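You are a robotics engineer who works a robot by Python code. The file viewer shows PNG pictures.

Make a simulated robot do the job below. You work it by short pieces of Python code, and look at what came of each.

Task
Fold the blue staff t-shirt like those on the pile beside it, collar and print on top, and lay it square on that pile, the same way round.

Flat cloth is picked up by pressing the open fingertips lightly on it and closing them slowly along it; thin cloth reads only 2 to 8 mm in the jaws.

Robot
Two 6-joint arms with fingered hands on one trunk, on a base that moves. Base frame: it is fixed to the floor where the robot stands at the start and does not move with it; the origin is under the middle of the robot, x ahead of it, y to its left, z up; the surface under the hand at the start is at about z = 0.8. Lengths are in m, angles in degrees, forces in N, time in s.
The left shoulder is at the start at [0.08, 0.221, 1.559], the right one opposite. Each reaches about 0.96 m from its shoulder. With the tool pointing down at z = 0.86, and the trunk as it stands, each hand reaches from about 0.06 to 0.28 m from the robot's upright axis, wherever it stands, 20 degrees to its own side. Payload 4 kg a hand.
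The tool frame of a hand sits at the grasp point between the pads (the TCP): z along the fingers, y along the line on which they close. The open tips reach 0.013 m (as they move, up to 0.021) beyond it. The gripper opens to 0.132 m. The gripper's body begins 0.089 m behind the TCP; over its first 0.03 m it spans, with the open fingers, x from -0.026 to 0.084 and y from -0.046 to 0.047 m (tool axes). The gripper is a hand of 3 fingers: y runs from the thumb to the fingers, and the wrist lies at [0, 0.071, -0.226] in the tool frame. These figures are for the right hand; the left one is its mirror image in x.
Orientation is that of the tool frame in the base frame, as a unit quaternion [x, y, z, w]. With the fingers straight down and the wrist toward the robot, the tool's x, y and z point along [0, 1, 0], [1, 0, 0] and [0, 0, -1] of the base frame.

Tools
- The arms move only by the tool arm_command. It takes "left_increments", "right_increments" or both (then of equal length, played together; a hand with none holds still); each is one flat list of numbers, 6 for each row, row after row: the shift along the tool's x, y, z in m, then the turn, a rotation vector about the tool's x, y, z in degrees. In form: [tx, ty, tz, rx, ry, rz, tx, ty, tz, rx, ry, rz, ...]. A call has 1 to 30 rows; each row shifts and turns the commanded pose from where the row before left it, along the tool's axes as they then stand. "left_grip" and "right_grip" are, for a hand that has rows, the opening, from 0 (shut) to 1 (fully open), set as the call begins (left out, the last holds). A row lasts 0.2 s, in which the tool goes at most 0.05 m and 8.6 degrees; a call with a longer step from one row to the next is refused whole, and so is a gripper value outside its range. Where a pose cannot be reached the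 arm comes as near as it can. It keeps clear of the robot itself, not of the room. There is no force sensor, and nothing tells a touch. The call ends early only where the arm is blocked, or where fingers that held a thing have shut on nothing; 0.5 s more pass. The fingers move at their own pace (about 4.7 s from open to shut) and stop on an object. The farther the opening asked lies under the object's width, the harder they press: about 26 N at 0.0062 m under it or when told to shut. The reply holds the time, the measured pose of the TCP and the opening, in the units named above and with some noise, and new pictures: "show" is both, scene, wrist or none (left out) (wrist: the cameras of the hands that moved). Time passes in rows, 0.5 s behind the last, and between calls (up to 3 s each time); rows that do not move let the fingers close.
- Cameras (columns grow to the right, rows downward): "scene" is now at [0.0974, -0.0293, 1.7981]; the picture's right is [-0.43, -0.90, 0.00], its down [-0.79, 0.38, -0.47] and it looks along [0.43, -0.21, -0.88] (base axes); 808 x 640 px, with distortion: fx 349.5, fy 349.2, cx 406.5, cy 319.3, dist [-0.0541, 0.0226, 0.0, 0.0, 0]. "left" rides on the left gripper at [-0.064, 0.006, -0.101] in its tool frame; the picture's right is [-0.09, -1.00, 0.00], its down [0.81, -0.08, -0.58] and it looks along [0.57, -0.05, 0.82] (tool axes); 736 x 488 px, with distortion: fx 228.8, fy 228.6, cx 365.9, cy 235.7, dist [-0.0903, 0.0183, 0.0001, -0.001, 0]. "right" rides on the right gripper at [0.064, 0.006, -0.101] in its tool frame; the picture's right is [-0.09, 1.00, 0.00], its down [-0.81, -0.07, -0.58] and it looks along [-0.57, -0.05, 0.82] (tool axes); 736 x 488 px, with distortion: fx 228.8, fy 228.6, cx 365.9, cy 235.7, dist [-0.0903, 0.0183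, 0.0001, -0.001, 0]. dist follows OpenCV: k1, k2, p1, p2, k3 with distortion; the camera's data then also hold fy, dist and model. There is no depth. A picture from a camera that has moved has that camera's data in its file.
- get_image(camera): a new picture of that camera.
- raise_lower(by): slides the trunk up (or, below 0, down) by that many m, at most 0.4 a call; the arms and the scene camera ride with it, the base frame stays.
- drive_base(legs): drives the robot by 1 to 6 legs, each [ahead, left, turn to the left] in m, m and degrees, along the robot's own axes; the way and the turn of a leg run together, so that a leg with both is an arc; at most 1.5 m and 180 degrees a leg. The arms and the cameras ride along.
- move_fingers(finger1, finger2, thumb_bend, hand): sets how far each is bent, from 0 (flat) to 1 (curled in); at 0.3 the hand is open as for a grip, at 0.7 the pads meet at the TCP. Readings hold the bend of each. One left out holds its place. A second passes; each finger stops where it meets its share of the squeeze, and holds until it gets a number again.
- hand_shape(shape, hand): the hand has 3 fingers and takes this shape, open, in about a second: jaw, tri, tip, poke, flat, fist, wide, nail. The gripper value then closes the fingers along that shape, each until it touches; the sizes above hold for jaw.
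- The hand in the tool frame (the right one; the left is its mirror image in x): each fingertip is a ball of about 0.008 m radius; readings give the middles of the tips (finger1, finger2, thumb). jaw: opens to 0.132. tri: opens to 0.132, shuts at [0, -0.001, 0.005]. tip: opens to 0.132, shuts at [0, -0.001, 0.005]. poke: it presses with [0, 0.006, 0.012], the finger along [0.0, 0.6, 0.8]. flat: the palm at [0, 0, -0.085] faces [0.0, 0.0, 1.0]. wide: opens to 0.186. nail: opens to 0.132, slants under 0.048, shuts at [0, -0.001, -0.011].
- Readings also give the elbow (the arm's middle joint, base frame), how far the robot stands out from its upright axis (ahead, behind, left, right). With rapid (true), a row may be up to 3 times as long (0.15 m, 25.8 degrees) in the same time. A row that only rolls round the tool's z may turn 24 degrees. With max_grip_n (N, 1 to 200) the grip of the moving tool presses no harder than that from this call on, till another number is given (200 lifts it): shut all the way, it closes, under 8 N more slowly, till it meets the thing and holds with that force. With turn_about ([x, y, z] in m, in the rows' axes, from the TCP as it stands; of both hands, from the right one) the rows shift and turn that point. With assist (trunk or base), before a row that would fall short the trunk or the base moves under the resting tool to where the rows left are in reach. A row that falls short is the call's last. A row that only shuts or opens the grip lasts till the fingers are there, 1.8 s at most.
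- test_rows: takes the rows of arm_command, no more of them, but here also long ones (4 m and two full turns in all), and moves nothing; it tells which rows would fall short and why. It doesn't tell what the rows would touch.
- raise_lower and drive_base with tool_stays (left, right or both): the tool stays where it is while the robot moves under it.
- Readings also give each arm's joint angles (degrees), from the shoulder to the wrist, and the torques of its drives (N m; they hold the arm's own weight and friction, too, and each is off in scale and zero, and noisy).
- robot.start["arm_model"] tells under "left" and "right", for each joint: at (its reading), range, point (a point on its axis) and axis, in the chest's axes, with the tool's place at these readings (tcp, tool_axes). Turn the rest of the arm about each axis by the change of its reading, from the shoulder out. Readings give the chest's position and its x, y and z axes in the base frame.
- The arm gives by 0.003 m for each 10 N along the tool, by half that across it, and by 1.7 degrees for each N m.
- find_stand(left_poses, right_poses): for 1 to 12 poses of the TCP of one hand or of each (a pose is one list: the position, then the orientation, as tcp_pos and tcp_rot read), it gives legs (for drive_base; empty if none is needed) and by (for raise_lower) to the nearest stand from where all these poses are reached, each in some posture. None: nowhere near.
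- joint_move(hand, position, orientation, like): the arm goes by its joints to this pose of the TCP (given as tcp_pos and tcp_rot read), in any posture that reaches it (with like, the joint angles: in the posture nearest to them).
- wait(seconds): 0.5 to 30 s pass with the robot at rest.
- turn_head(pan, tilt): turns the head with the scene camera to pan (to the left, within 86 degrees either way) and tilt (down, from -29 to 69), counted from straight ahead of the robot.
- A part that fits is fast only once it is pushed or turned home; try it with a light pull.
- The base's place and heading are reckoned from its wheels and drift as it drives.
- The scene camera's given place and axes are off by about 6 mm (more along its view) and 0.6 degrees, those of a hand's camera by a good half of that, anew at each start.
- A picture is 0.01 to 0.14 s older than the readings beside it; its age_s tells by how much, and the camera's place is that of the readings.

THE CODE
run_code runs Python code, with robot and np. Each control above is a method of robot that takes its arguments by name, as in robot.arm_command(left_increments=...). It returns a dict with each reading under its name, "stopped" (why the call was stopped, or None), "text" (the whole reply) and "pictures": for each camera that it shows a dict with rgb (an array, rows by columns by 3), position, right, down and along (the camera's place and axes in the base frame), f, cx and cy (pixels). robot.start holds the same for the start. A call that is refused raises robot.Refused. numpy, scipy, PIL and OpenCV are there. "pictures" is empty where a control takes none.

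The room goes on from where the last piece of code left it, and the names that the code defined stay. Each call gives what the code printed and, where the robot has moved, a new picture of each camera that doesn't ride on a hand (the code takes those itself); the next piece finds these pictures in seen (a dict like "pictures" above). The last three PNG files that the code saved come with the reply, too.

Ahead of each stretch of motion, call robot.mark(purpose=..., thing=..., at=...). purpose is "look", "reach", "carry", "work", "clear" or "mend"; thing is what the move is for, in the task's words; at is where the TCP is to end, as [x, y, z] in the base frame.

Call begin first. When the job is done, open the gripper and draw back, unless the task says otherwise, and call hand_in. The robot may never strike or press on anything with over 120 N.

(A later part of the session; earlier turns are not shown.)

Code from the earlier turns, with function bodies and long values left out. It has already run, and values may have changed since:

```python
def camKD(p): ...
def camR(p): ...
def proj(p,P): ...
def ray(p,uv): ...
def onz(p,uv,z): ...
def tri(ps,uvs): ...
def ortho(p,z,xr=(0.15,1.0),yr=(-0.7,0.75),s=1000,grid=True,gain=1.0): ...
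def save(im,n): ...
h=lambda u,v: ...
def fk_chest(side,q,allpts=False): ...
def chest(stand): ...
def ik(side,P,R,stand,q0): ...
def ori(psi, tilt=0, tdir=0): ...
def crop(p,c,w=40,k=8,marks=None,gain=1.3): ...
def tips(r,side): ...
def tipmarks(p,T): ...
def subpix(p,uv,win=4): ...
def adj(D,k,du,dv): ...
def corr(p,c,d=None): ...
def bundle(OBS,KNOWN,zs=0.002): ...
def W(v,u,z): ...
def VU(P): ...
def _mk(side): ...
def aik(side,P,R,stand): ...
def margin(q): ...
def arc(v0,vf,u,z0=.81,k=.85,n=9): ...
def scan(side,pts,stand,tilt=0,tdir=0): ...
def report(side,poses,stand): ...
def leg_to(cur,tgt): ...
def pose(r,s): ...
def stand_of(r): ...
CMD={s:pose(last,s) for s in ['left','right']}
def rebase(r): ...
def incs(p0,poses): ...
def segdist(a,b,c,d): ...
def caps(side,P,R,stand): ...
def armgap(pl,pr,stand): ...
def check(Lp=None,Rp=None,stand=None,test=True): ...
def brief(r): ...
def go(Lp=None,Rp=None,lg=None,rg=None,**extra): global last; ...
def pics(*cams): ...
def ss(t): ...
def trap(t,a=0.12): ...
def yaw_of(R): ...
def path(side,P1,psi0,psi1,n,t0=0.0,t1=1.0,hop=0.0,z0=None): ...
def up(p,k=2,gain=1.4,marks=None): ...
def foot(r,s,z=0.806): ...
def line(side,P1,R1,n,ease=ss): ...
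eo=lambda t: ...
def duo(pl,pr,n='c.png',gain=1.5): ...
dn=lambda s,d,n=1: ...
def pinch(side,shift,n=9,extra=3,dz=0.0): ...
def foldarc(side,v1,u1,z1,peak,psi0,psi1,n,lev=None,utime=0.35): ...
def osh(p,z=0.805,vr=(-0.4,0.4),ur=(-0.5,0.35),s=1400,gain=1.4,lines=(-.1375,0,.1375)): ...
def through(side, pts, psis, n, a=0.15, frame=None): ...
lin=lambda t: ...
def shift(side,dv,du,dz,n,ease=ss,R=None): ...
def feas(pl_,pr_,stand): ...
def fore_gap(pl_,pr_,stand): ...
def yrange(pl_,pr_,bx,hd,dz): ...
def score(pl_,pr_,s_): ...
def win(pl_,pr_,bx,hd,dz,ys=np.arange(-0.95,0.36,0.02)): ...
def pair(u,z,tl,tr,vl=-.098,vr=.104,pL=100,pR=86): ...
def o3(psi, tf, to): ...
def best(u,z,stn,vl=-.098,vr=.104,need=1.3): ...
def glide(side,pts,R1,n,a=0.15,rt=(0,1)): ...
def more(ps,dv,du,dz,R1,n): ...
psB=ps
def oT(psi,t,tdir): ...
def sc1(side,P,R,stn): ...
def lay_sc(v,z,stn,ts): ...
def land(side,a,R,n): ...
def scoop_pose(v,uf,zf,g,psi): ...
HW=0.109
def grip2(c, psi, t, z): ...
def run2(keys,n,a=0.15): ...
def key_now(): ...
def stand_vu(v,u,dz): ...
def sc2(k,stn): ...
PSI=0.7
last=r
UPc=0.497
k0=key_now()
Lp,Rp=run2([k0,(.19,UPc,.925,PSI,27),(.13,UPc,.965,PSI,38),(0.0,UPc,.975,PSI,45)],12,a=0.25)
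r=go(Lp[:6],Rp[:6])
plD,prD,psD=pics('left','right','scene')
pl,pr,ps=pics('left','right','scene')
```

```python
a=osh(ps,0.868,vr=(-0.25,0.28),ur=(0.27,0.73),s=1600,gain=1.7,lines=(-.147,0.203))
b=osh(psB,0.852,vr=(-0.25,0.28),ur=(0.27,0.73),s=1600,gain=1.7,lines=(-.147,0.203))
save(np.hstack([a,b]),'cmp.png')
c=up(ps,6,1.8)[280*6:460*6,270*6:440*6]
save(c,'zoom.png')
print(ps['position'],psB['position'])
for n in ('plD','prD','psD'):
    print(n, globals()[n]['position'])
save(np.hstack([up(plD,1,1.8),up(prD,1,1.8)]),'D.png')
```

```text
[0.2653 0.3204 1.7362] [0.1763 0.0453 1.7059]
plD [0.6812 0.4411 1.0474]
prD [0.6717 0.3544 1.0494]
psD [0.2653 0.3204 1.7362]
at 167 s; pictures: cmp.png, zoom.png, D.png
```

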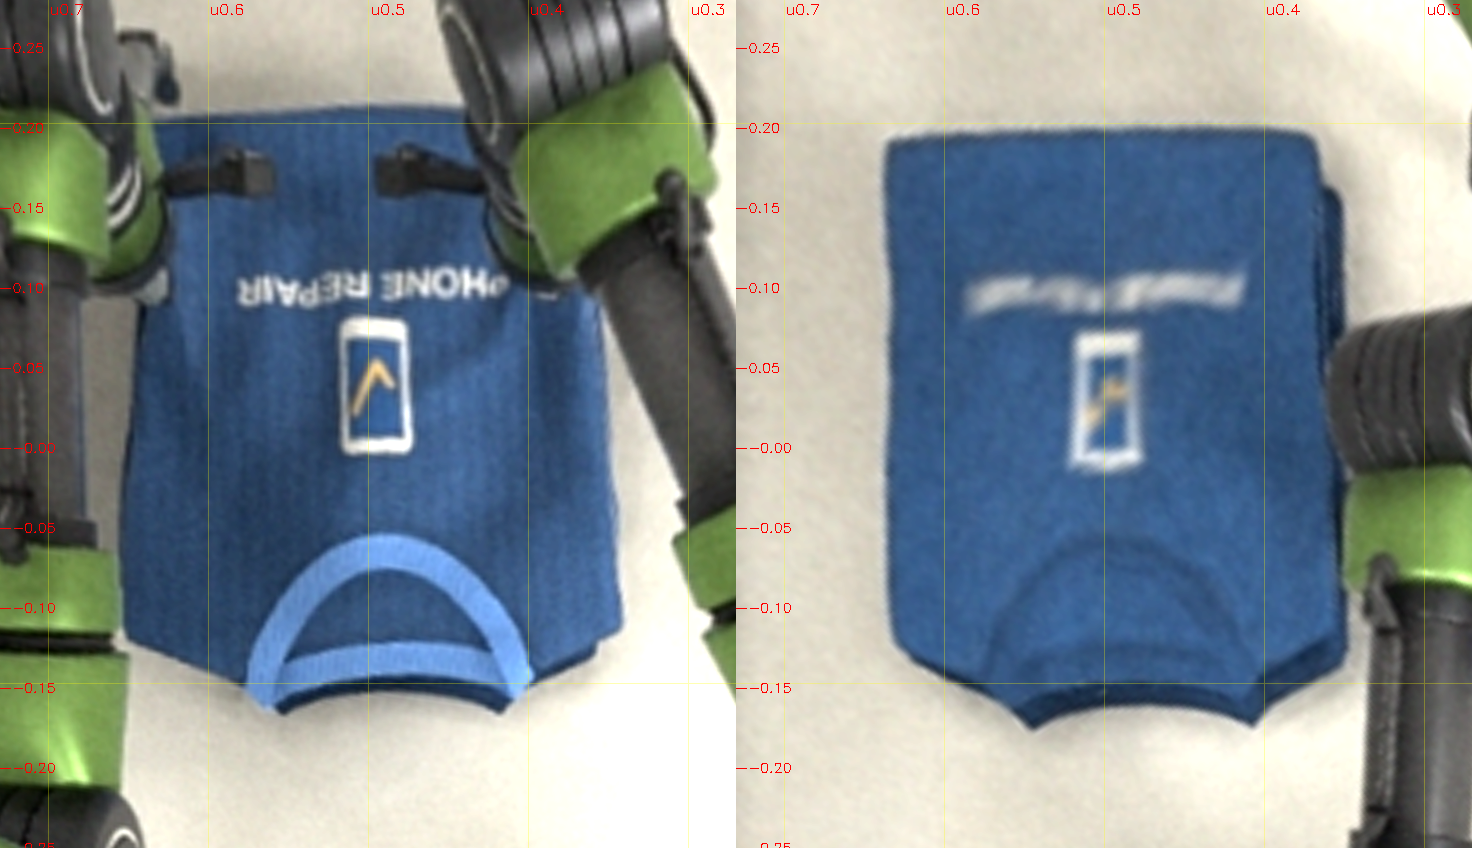

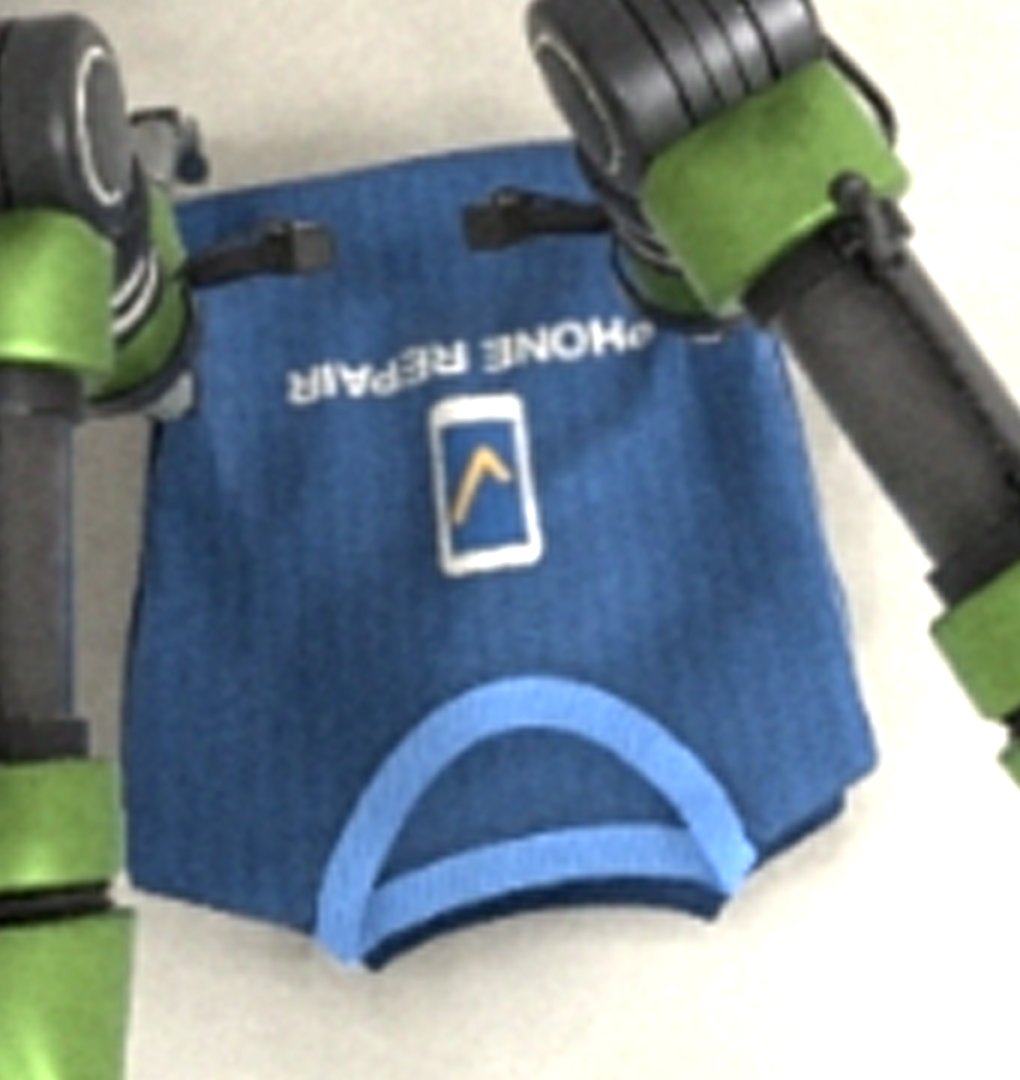

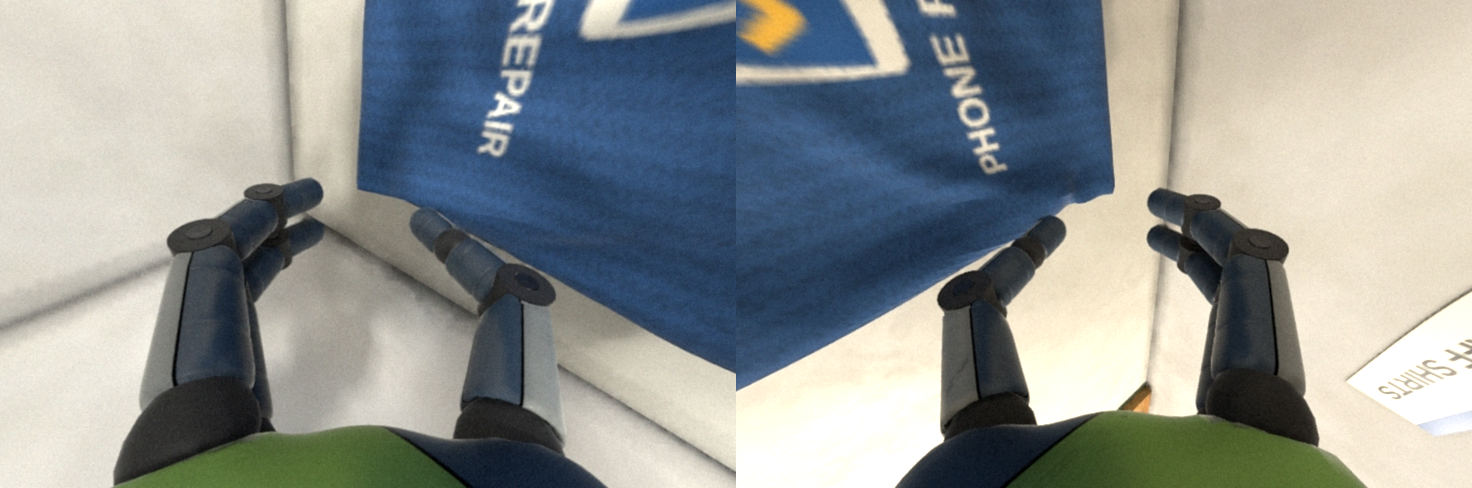

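```python
print(key_now(), HW)
for fin in [(-0.12,0.497,1.02,0.7,50),(-0.2,0.497,1.06,0.7,60),(-0.25,0.497,1.08,0.7,65),(-0.15,0.497,1.08,0.7,65)]:
    k=[key_now(),fin]
    Lp,Rp=run2(k,12)
    print(fin); check(Lp,Rp)
```

```text
[np.float64(0.12253695982373533), np.float64(0.4969999999999999), np.float64(0.9661790119983484), np.float64(0.6999999999999816), np.float64(38.688134024702066)] 0.109
(-0.12, 0.497, 1.02, 0.7, 50)
left 12 rows; max step 0.024 m 1.1 deg; marg 5(j3) jump 5 D 0.517 elbz 1.12 min|q6| 92
right 12 rows; max step 0.024 m 1.1 deg; marg 8(j5) jump 5 D 0.546 elbz 1.12 min|q6| 105
arm gap 0.040
every row is in reach
left fingertips at the last pose, as now bent (base frame): [[0.522, 0.502, 1.04], [0.523, 0.526, 1.04], [0.482, 0.516, 0.993]]
right fingertips at the last pose, as now bent (base frame): [[0.512, 0.309, 1.039], [0.511, 0.285, 1.039], [0.471, 0.299, 0.993]]
(-0.2, 0.497, 1.06, 0.7, 60)
left 12 rows; max step 0.033 m 2.1 deg; marg -2(j3) jump 22 D 0.517 elbz 1.12 min|q6| 75
right 12 rows; max step 0.033 m 2.1 deg; marg 6(j5) jump 10 D 0.546 elbz 1.12 min|q6| 103
arm gap 0.040
left hand would fall short: row 10, 11, 12 (row 10: joint 3 at its end (1 is at the shoulder); short by 0.012 m and 1.0 degrees; the last pose is in reach with the trunk moved by 0.05 m; with assist the robot looks for a place from which the rows are in reach)
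left fingertips at the last pose, as now bent (base frame): [[0.438, 0.507, 1.083], [0.439, 0.531, 1.083], [0.407, 0.521, 1.03]]
right fingertips at the last pose, as now bent (base frame): [[0.428, 0.315, 1.083], [0.427, 0.291, 1.083], [0.396, 0.304, 1.03]]
(-0.25, 0.497, 1.08, 0.7, 65)
left 12 rows; max step 0.038 m 2.6 deg; marg -49(j0) jump 64 D 0.517 elbz 1.12 min|q6| 74
right 12 rows; max step 0.038 m 2.6 deg; marg -2(j5) jump 13 D 0.546 elbz 1.12 min|q6| 103
arm gap 0.040
left hand would fall short: row 9, 10, 11, 12 (row 9: joint 3 at its end (1 is at the shoulder); short by 0.023 m and 1.0 degrees; no clear posture reaches the last pose from here; it does with the base -0.141 m ahead and 0.141 to the left; with assist the robot looks for a place from which the rows are in reach)
right hand would fall short: row 12 (row 12: joint 5 at its end (1 is at the shoulder); short by 0.012 m and 1.0 degrees; the last pose is in reach with the trunk moved by 0.05 m; with assist the robot looks for a place from which the rows are in reach)
left fingertips at the last pose, as now bent (base frame): [[0.386, 0.51, 1.105], [0.387, 0.534, 1.105], [0.36, 0.523, 1.049]]
right fingertips at the last pose, as now bent (base frame): [[0.376, 0.318, 1.105], [0.375, 0.294, 1.105], [0.348, 0.307, 1.049]]
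(-0.15, 0.497, 1.08, 0.7, 65)
left 12 rows; max step 0.029 m 2.6 deg; marg -2(j3) jump 7 D 0.517 elbz 1.12 min|q6| 71
right 12 rows; max step 0.029 m 2.6 deg; marg 9(j3) jump 8 D 0.546 elbz 1.12 min|q6| 102
arm gap 0.040
left hand would fall short: row 11, 12 (row 11: joint 3 at its end (1 is at the shoulder); short by 0.025 m and 2.0 degrees; the last pose is in reach with the trunk moved by 0.05 m; with assist the robot looks for a place from which the rows are in reach)
left fingertips at the last pose, as now bent (base frame): [[0.486, 0.504, 1.105], [0.487, 0.528, 1.105], [0.459, 0.517, 1.049]]
right fingertips at the last pose, as now bent (base frame): [[0.476, 0.311, 1.105], [0.475, 0.287, 1.105], [0.448, 0.301, 1.049]]
at 167 s; pictures: scene
```

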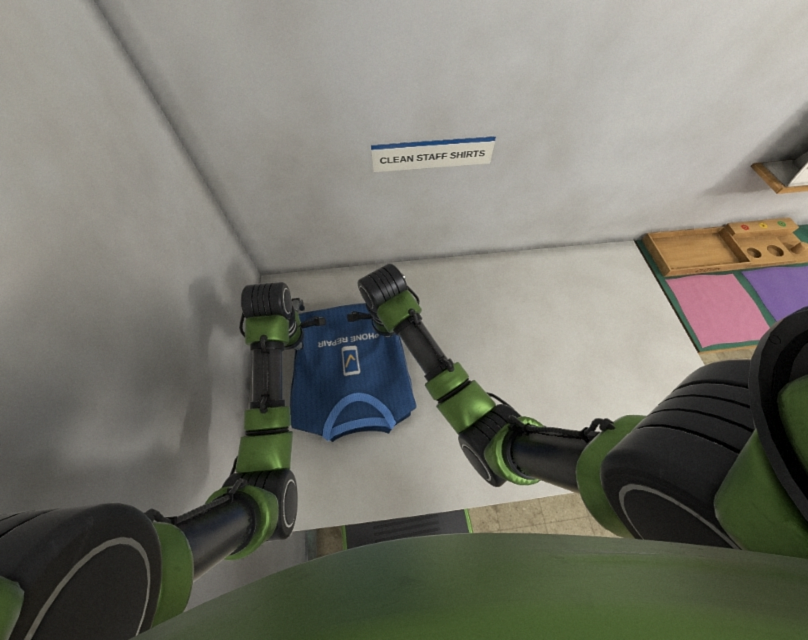

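```python
Rf_=oT(0.7,50,0.7)
Lp=line('left',W(-0.12,0.615,1.02),Rf_,10,lambda s: trap(s,0.2))
Rp=line('right',W(-0.12,0.33,1.02),Rf_,10,lambda s: trap(s,0.2))
st=stand_of(last)
eu_=[VU(aik('left',p,R,st)[2])[0][1] for p,R in Lp]; print('elbow u',np.round(eu_,3))
kw=check(Lp,Rp)
ok='every row is in reach' in robot.test_rows(**kw)['text'] and max(eu_)<0.68
print(ok)
if ok:
    robot.mark(purpose='clear',thing='blue staff t-shirt',at=[float(x) for x in Rp[-1][0]])
    r=go(Lp,Rp,1,1)
    plE,prE,psE=pics('left','right','scene')
    save(np.hstack([up(plE,1,1.8),up(prE,1,1.8)]),'E.png')
    a=osh(psE,0.868,vr=(-0.25,0.28),ur=(0.27,0.73),s=1600,gain=1.7,lines=(-.147,0.203))
    save(np.hstack([a,b]),'cmp.png')
```

```text
elbow u [0.624 0.626 0.627 0.63  0.632 0.635 0.639 0.644 0.649 0.651]
left 10 rows; max step 0.031 m 1.4 deg; marg 5(j3) jump 6 D 0.517 elbz 1.12 min|q6| 91
right 10 rows; max step 0.032 m 1.4 deg; marg 8(j5) jump 7 D 0.546 elbz 1.12 min|q6| 100
arm gap 0.042
every row is in reach
left fingertips at the last pose, as now bent (base frame): [[0.524, 0.511, 1.04], [0.525, 0.535, 1.04], [0.484, 0.525, 0.993]]
right fingertips at the last pose, as now bent (base frame): [[0.507, 0.251, 1.039], [0.506, 0.227, 1.039], [0.466, 0.241, 0.993]]
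True
t 169.8 stopped None chest z 1.4988
left P [0.4988 0.5239 1.02  ] vu [-0.1221  0.6145] err [-2.1272 -0.3227  0.    ] ang 0.4 w 0.132 bend [0.3, 0.29, 0.27]
   tips [[-0.0119, 0.0743, 0.0053], [0.0121, 0.0741, 0.0053], [-0.0004, -0.0755, 0.0038]] tipz [1.0733 1.0731 0.9599] 
   q [-7.0, -40.8, 0.0, 142.1, -0.9, -91.7, 5.9] tq [-0.11, -4.41, -0.04, 8.06, -0.03, 0.55, -0.14]
right P [0.4816 0.24   1.0193] vu [-0.1208  0.3301] err [-0.7866  0.1735 -0.7   ] ang 0.3 w 0.1303 bend [0.3, 0.3, 0.31]
   tips [[0.0119, 0.0745, 0.0053], [-0.0117, 0.0743, 0.0051], [0.0, -0.0758, 0.0032]] tipz [1.0728 1.0729 0.9593] 
   q [-50.1, -29.8, 0.0, 136.9, -7.9, -100.8, 49.0] tq [-2.05, -0.94, 0.81, 6.43, -0.08, 0.39, -0.19]
at 170 s; pictures: scene, E.png, cmp.png
```

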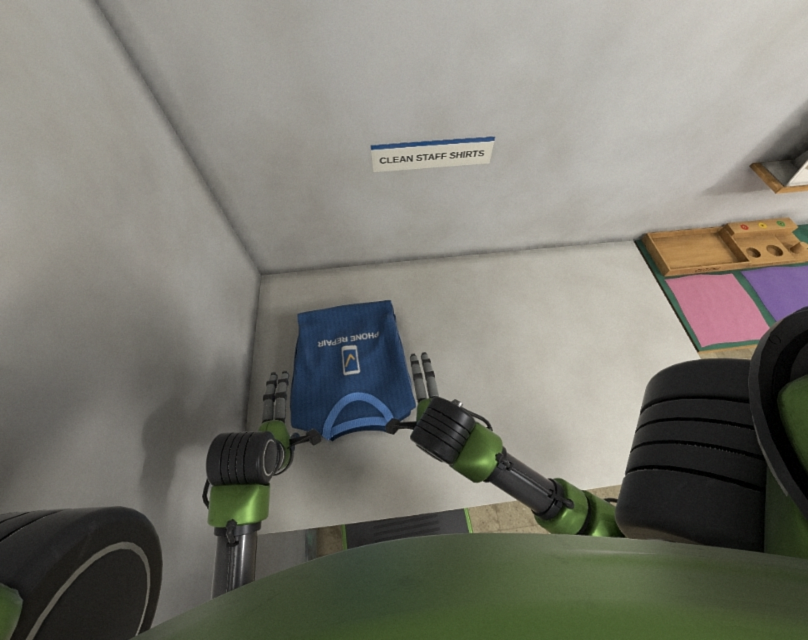

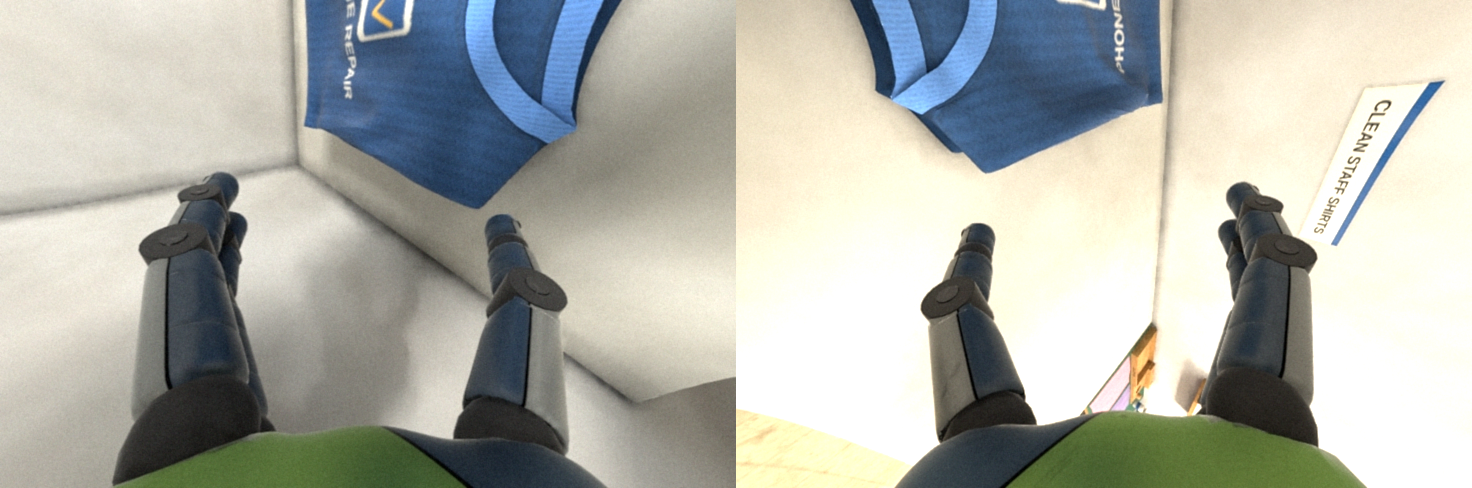

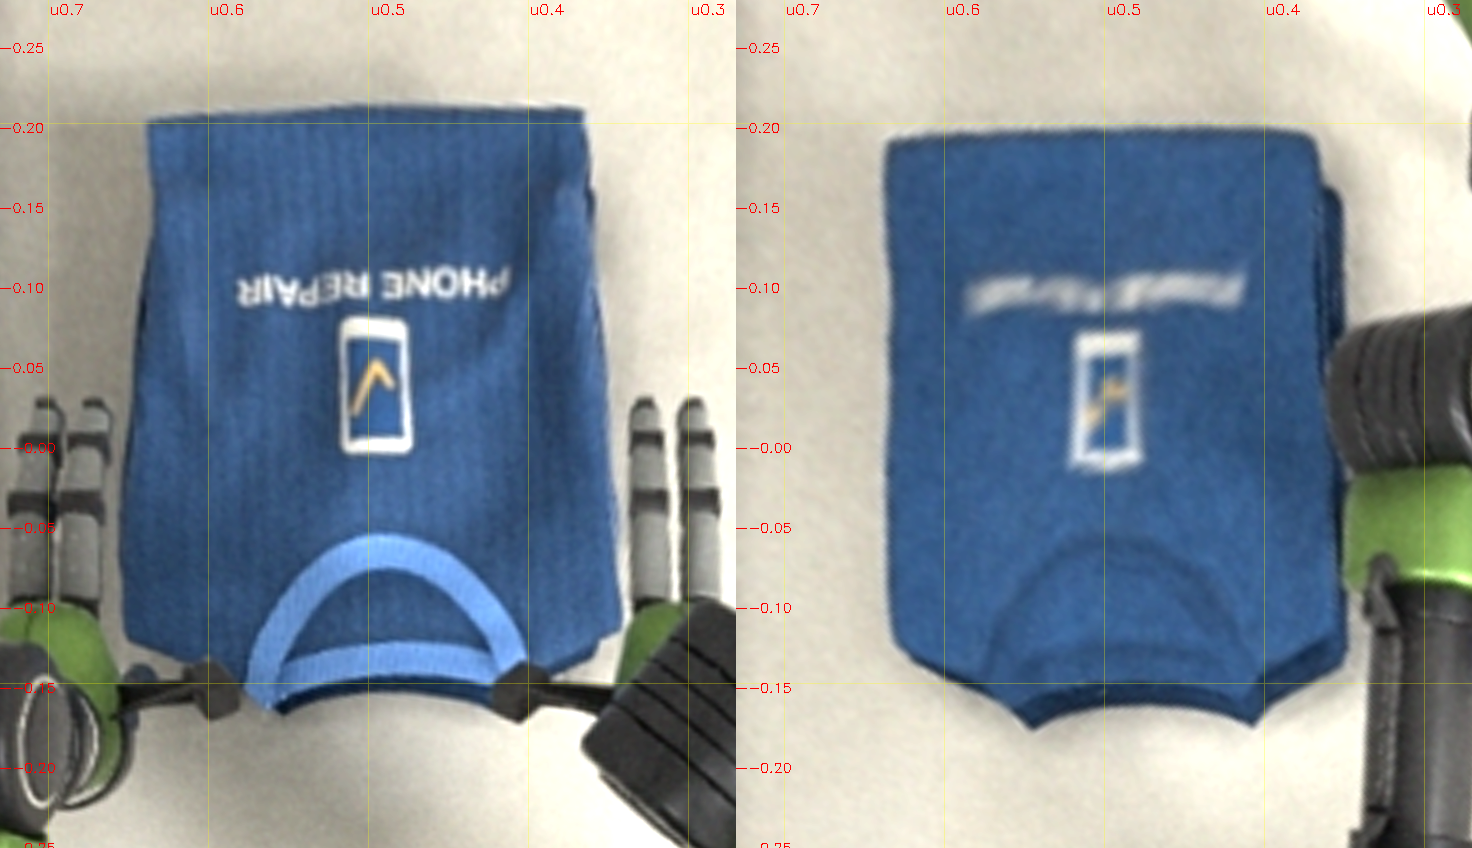

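```python
def sc_px(col,row,z=0.868):  # pixel of the rectified view -> scene pixel
    u=0.73-col/1600; v=0.28-row/1600
    return proj(psE,np.array([W(v,u,z)]))[0]
pts={'L shoulder':((126,638),plE,(479,208)),'R shoulder':((622,630),prE,(984-736,173)),
     'L far':((147,121),plE,(305,126)),'R far':((584,110),prE,(1162-736,102)),
     'logo near L':((343,452),plE,(409,34)),'logo far L':((340,321),plE,(359,41)),'R of REPAIR':((239,294),plE,(349,98)),
     'P of PHONE':((511,286),prE,(1121-736,74)),'L collar tip':((270,712),plE,(575,128))}
for n,(s,p,uv) in pts.items():
    X_,e=tri([psE,p],[sc_px(*s),uv]); print(n,'vu',np.round(VU(X_)[0],3),'z %.3f'%X_[2],np.round(np.array(e)*1000,1))
save(np.hstack([up(plE,3,2.0)[:720,850:1950],up(prE,3,1.5)[:720,300:1400]]),'E.png')
```

```text
L shoulder vu [-0.111  0.66 ] z 0.837 [0.4 0.4]
R shoulder vu [-0.117  0.341] z 0.876 [1.5 1.5]
L far vu [0.189 0.63 ] z 0.893 [0.7 0.7]
R far vu [0.2   0.365] z 0.886 [0.3 0.3]
logo near L vu [-0.012  0.512] z 0.890 [1.1 1.1]
logo far L vu [0.072 0.514] z 0.881 [1.5 1.5]
R of REPAIR vu [0.092 0.578] z 0.875 [1.4 1.4]
P of PHONE vu [0.096 0.41 ] z 0.877 [0.7 0.7]
L collar tip vu [-0.164  0.562] z 0.865 [0.5 0.5]
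at 170 s; pictures: none, as the robot has not moved
```

```python
import os
print(os.getcwd())
save(np.ascontiguousarray(np.rot90(up(plE,3,2.1)[:720,850:1950],-1)),'EL.png')
save(np.ascontiguousarray(np.rot90(up(prE,3,1.5)[:720,300:1400],1)),'ER.png')
al=osh(plE,0.868,vr=(-0.22,0.25),ur=(0.47,0.73),s=1800,gain=2.0,lines=(-.147,0.203))
ar=osh(prE,0.868,vr=(-0.22,0.25),ur=(0.27,0.53),s=1800,gain=1.5,lines=(-.147,0.203))
asn=osh(psE,0.868,vr=(-0.22,0.25),ur=(0.27,0.73),s=1800,gain=1.7,lines=(-.147,0.203))
save(np.hstack([al,asn,ar]),'top3.png')
print(VU(np.array(plE['position'])),plE['position'],VU(np.array(prE['position'])),prE['position'],VU(np.array(psE['position'])))
```

```text
/workdir/runs/start0
[[-0.1924  0.5522]] [0.4246 0.4662 1.0893] [[-0.1989  0.3988]] [0.4081 0.3136 1.0901] [[-0.3461  0.3954]]
at 170 s; pictures: EL.png, ER.png, top3.png
```

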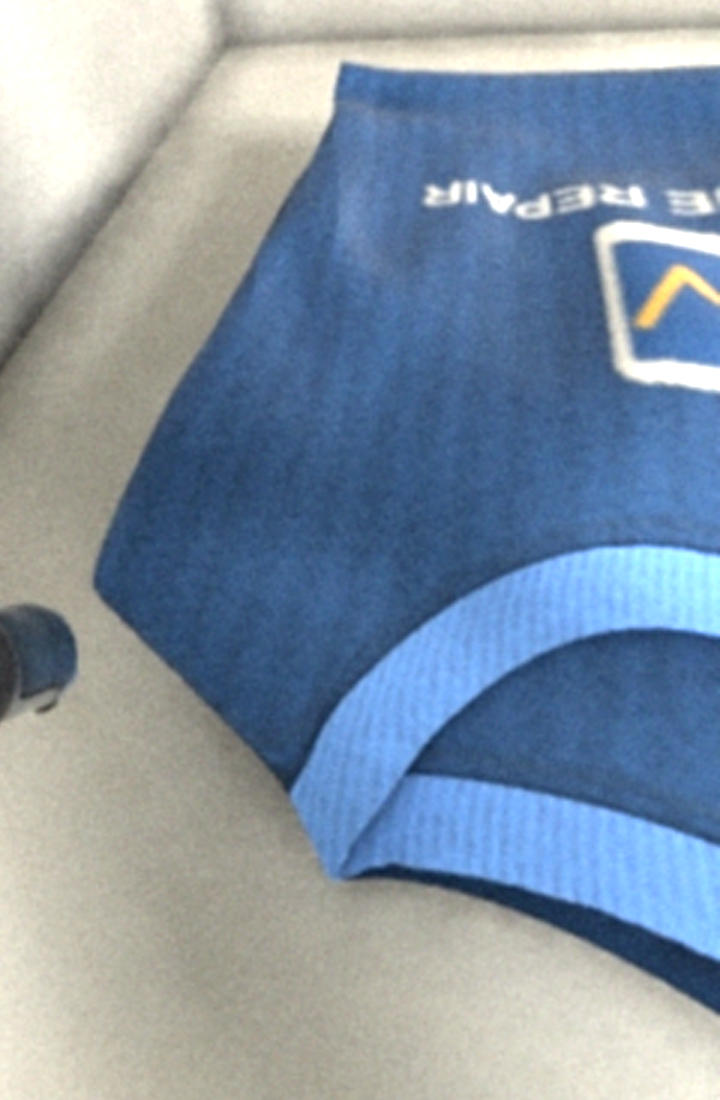

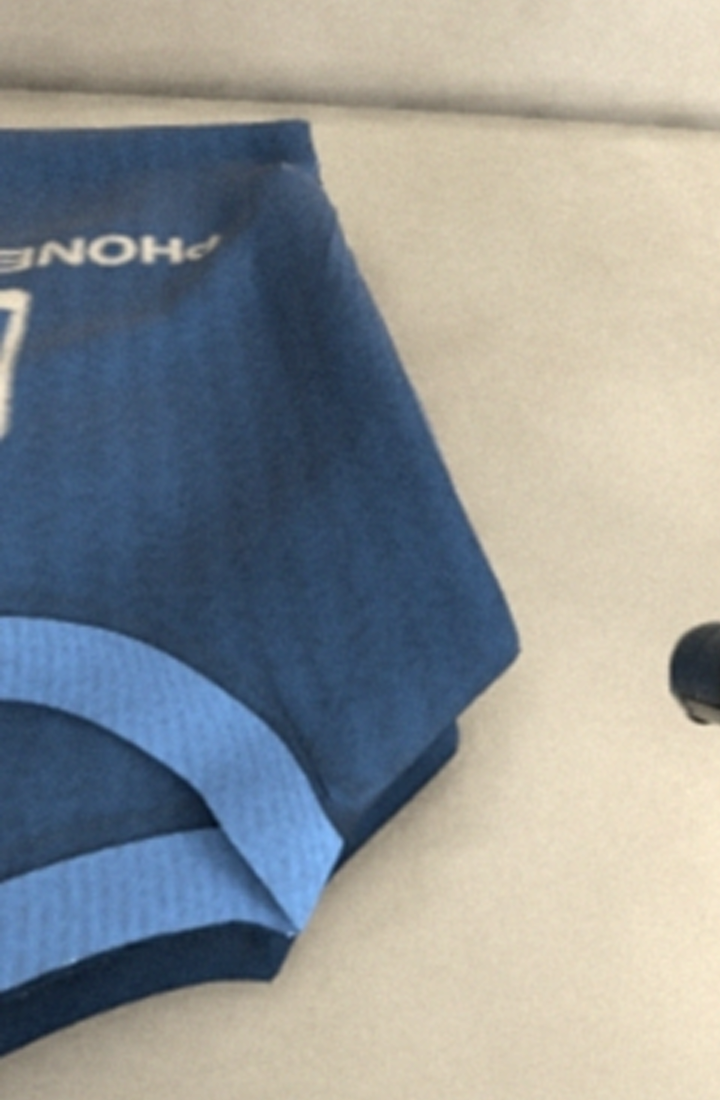

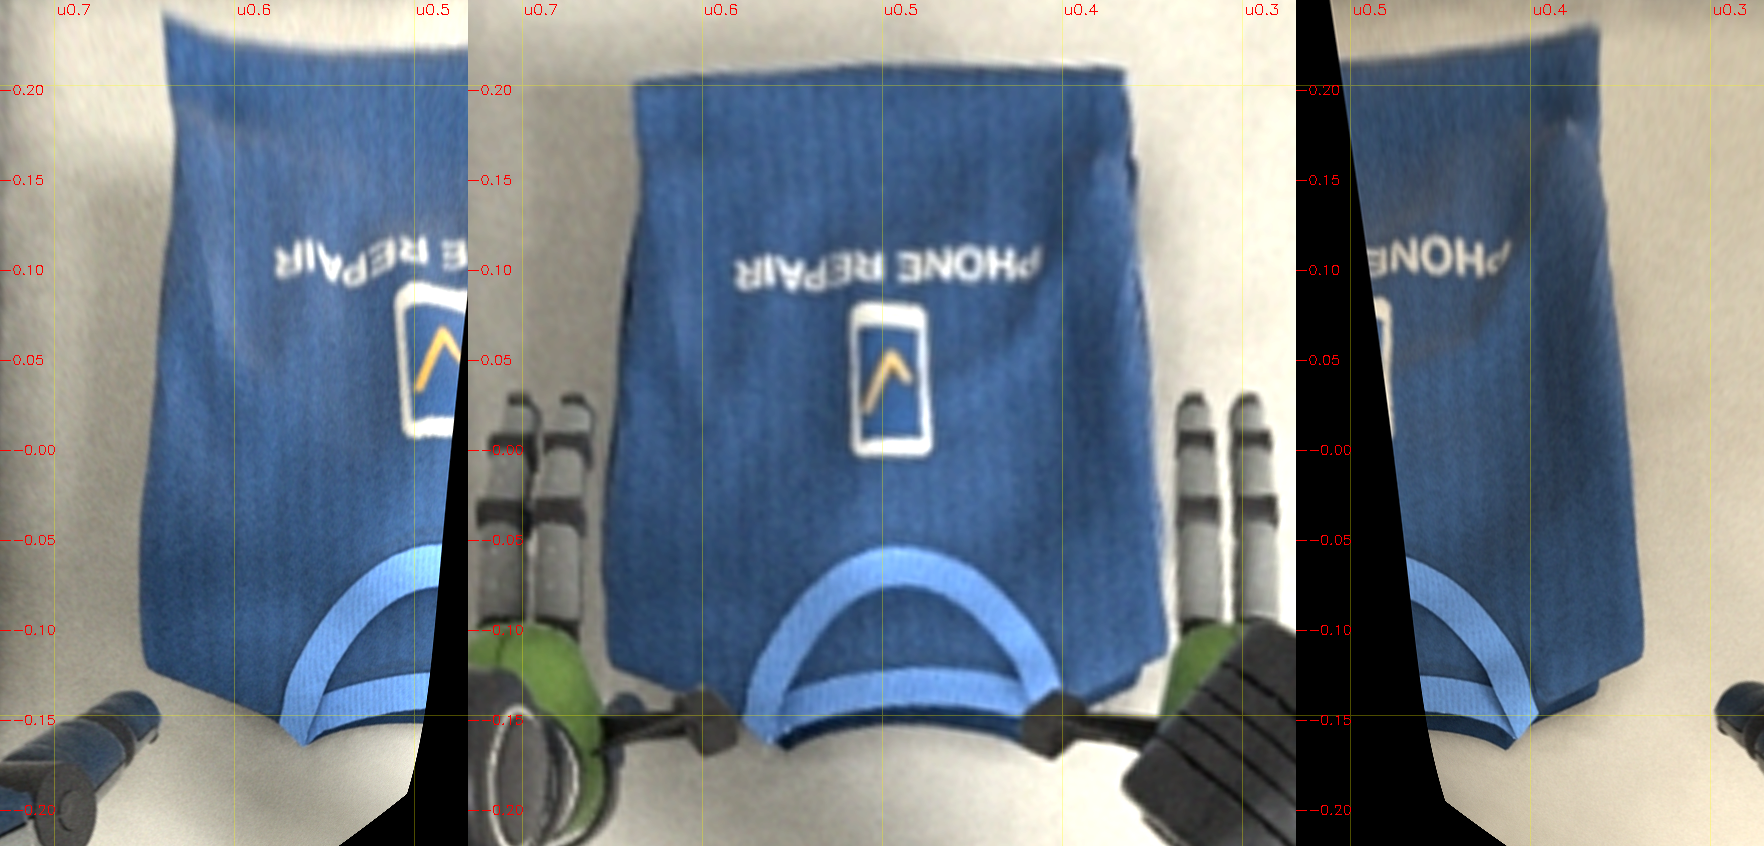

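```python
robot.mark(purpose='clear',thing='blue staff t-shirt',at=[float(x) for x in CMD['right'][0]+np.array([0,0,0.07])])
r=robot.raise_lower(by=0.07); last=r; rebase(r); brief(r)
psF,=pics('scene')
a=osh(psF,0.872,vr=(-0.25,0.28),ur=(0.27,0.73),s=1600,gain=1.7,lines=(-.147,0.203))
save(np.hstack([a,b]),'final.png')
```

```text
t 171.2 stopped None chest z 1.5687
left P [0.4993 0.5234 1.0895] vu [-0.1216  0.6141] err [0. 0. 0.] ang 0.0 w 0.132 bend [0.3, 0.29, 0.27]
   tips [[-0.0119, 0.0743, 0.0053], [0.0121, 0.0741, 0.0053], [-0.0004, -0.0755, 0.0038]] tipz [1.1433 1.143  1.029 ] 
   q [-7.3, -41.0, 0.0, 141.9, -1.0, -90.7, 6.2] tq [0.08, -3.98, 0.26, 8.42, 0.0, 0.45, -0.23]
right P [0.4821 0.2408 1.0878] vu [-0.1203  0.331 ] err [0. 0. 0.] ang 0.0 w 0.1303 bend [0.3, 0.3, 0.31]
   tips [[0.0119, 0.0745, 0.0053], [-0.0117, 0.0743, 0.0051], [0.0, -0.0758, 0.0032]] tipz [1.1413 1.1414 1.0278] 
   q [-50.1, -29.7, 0.0, 136.6, -7.9, -100.7, 49.1] tq [-1.54, -2.03, -0.04, 7.82, -0.15, 0.29, -0.2]
at 171 s; pictures: scene, final.png
```

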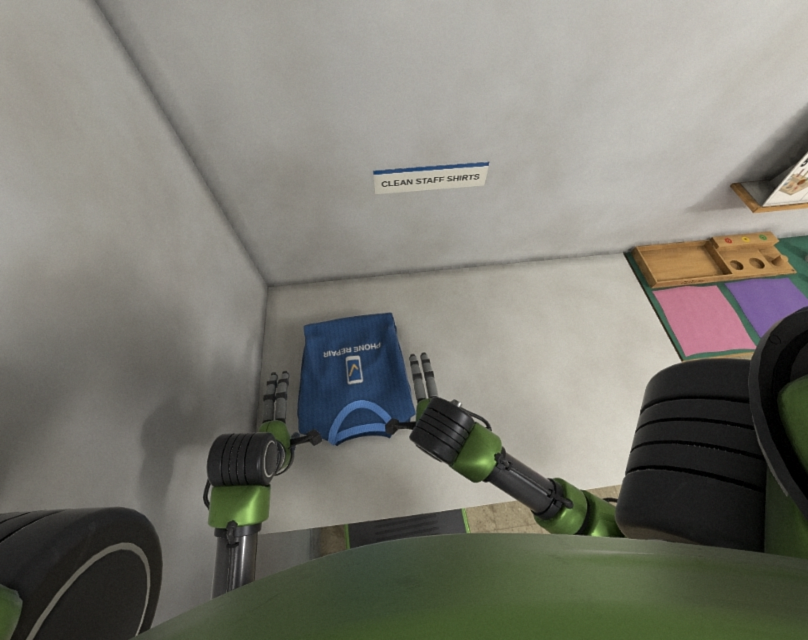

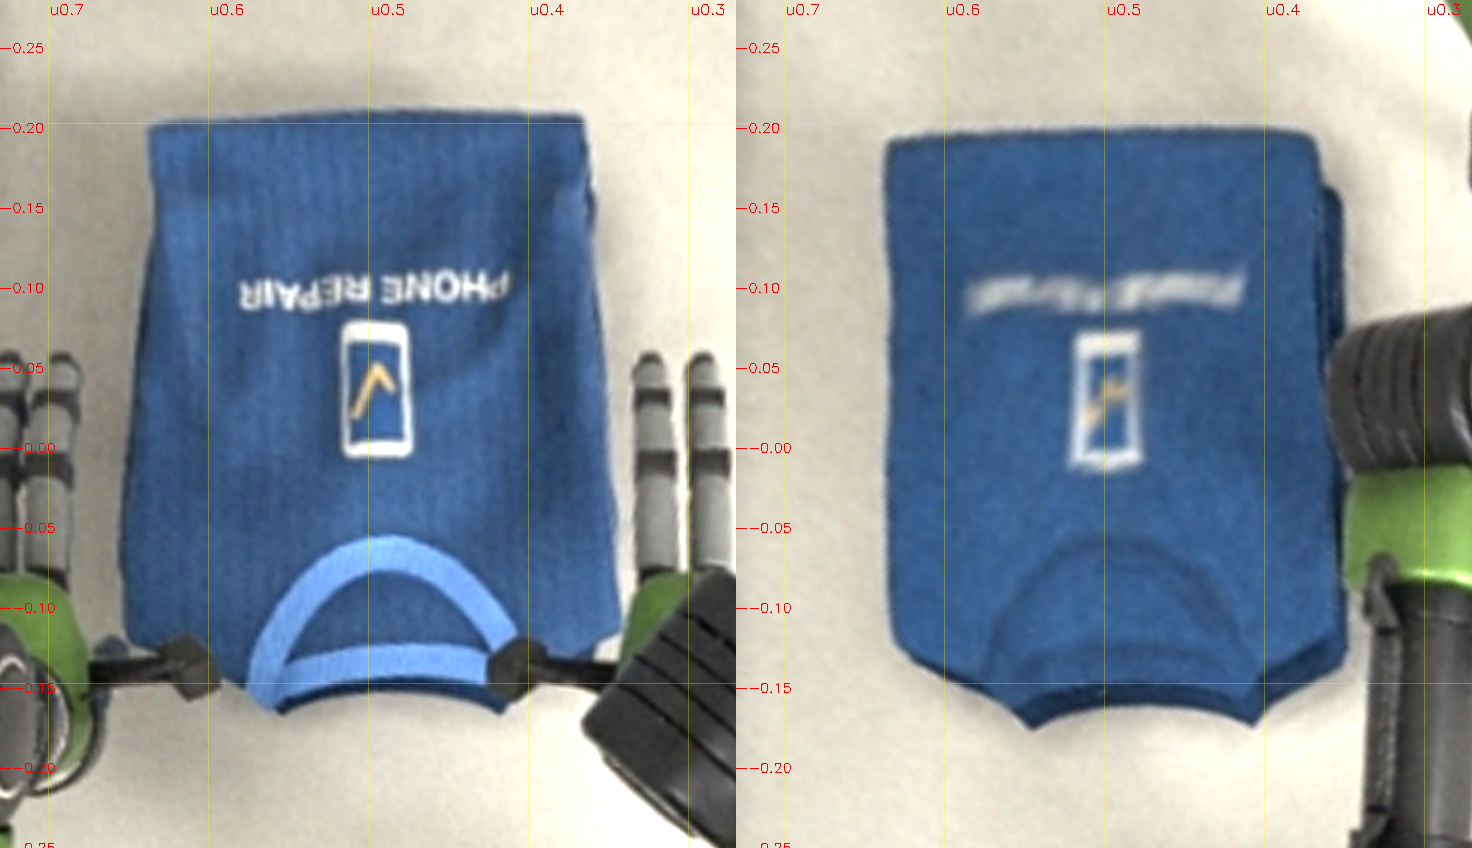

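Request:
hand_in()

```text
Handed in.
```

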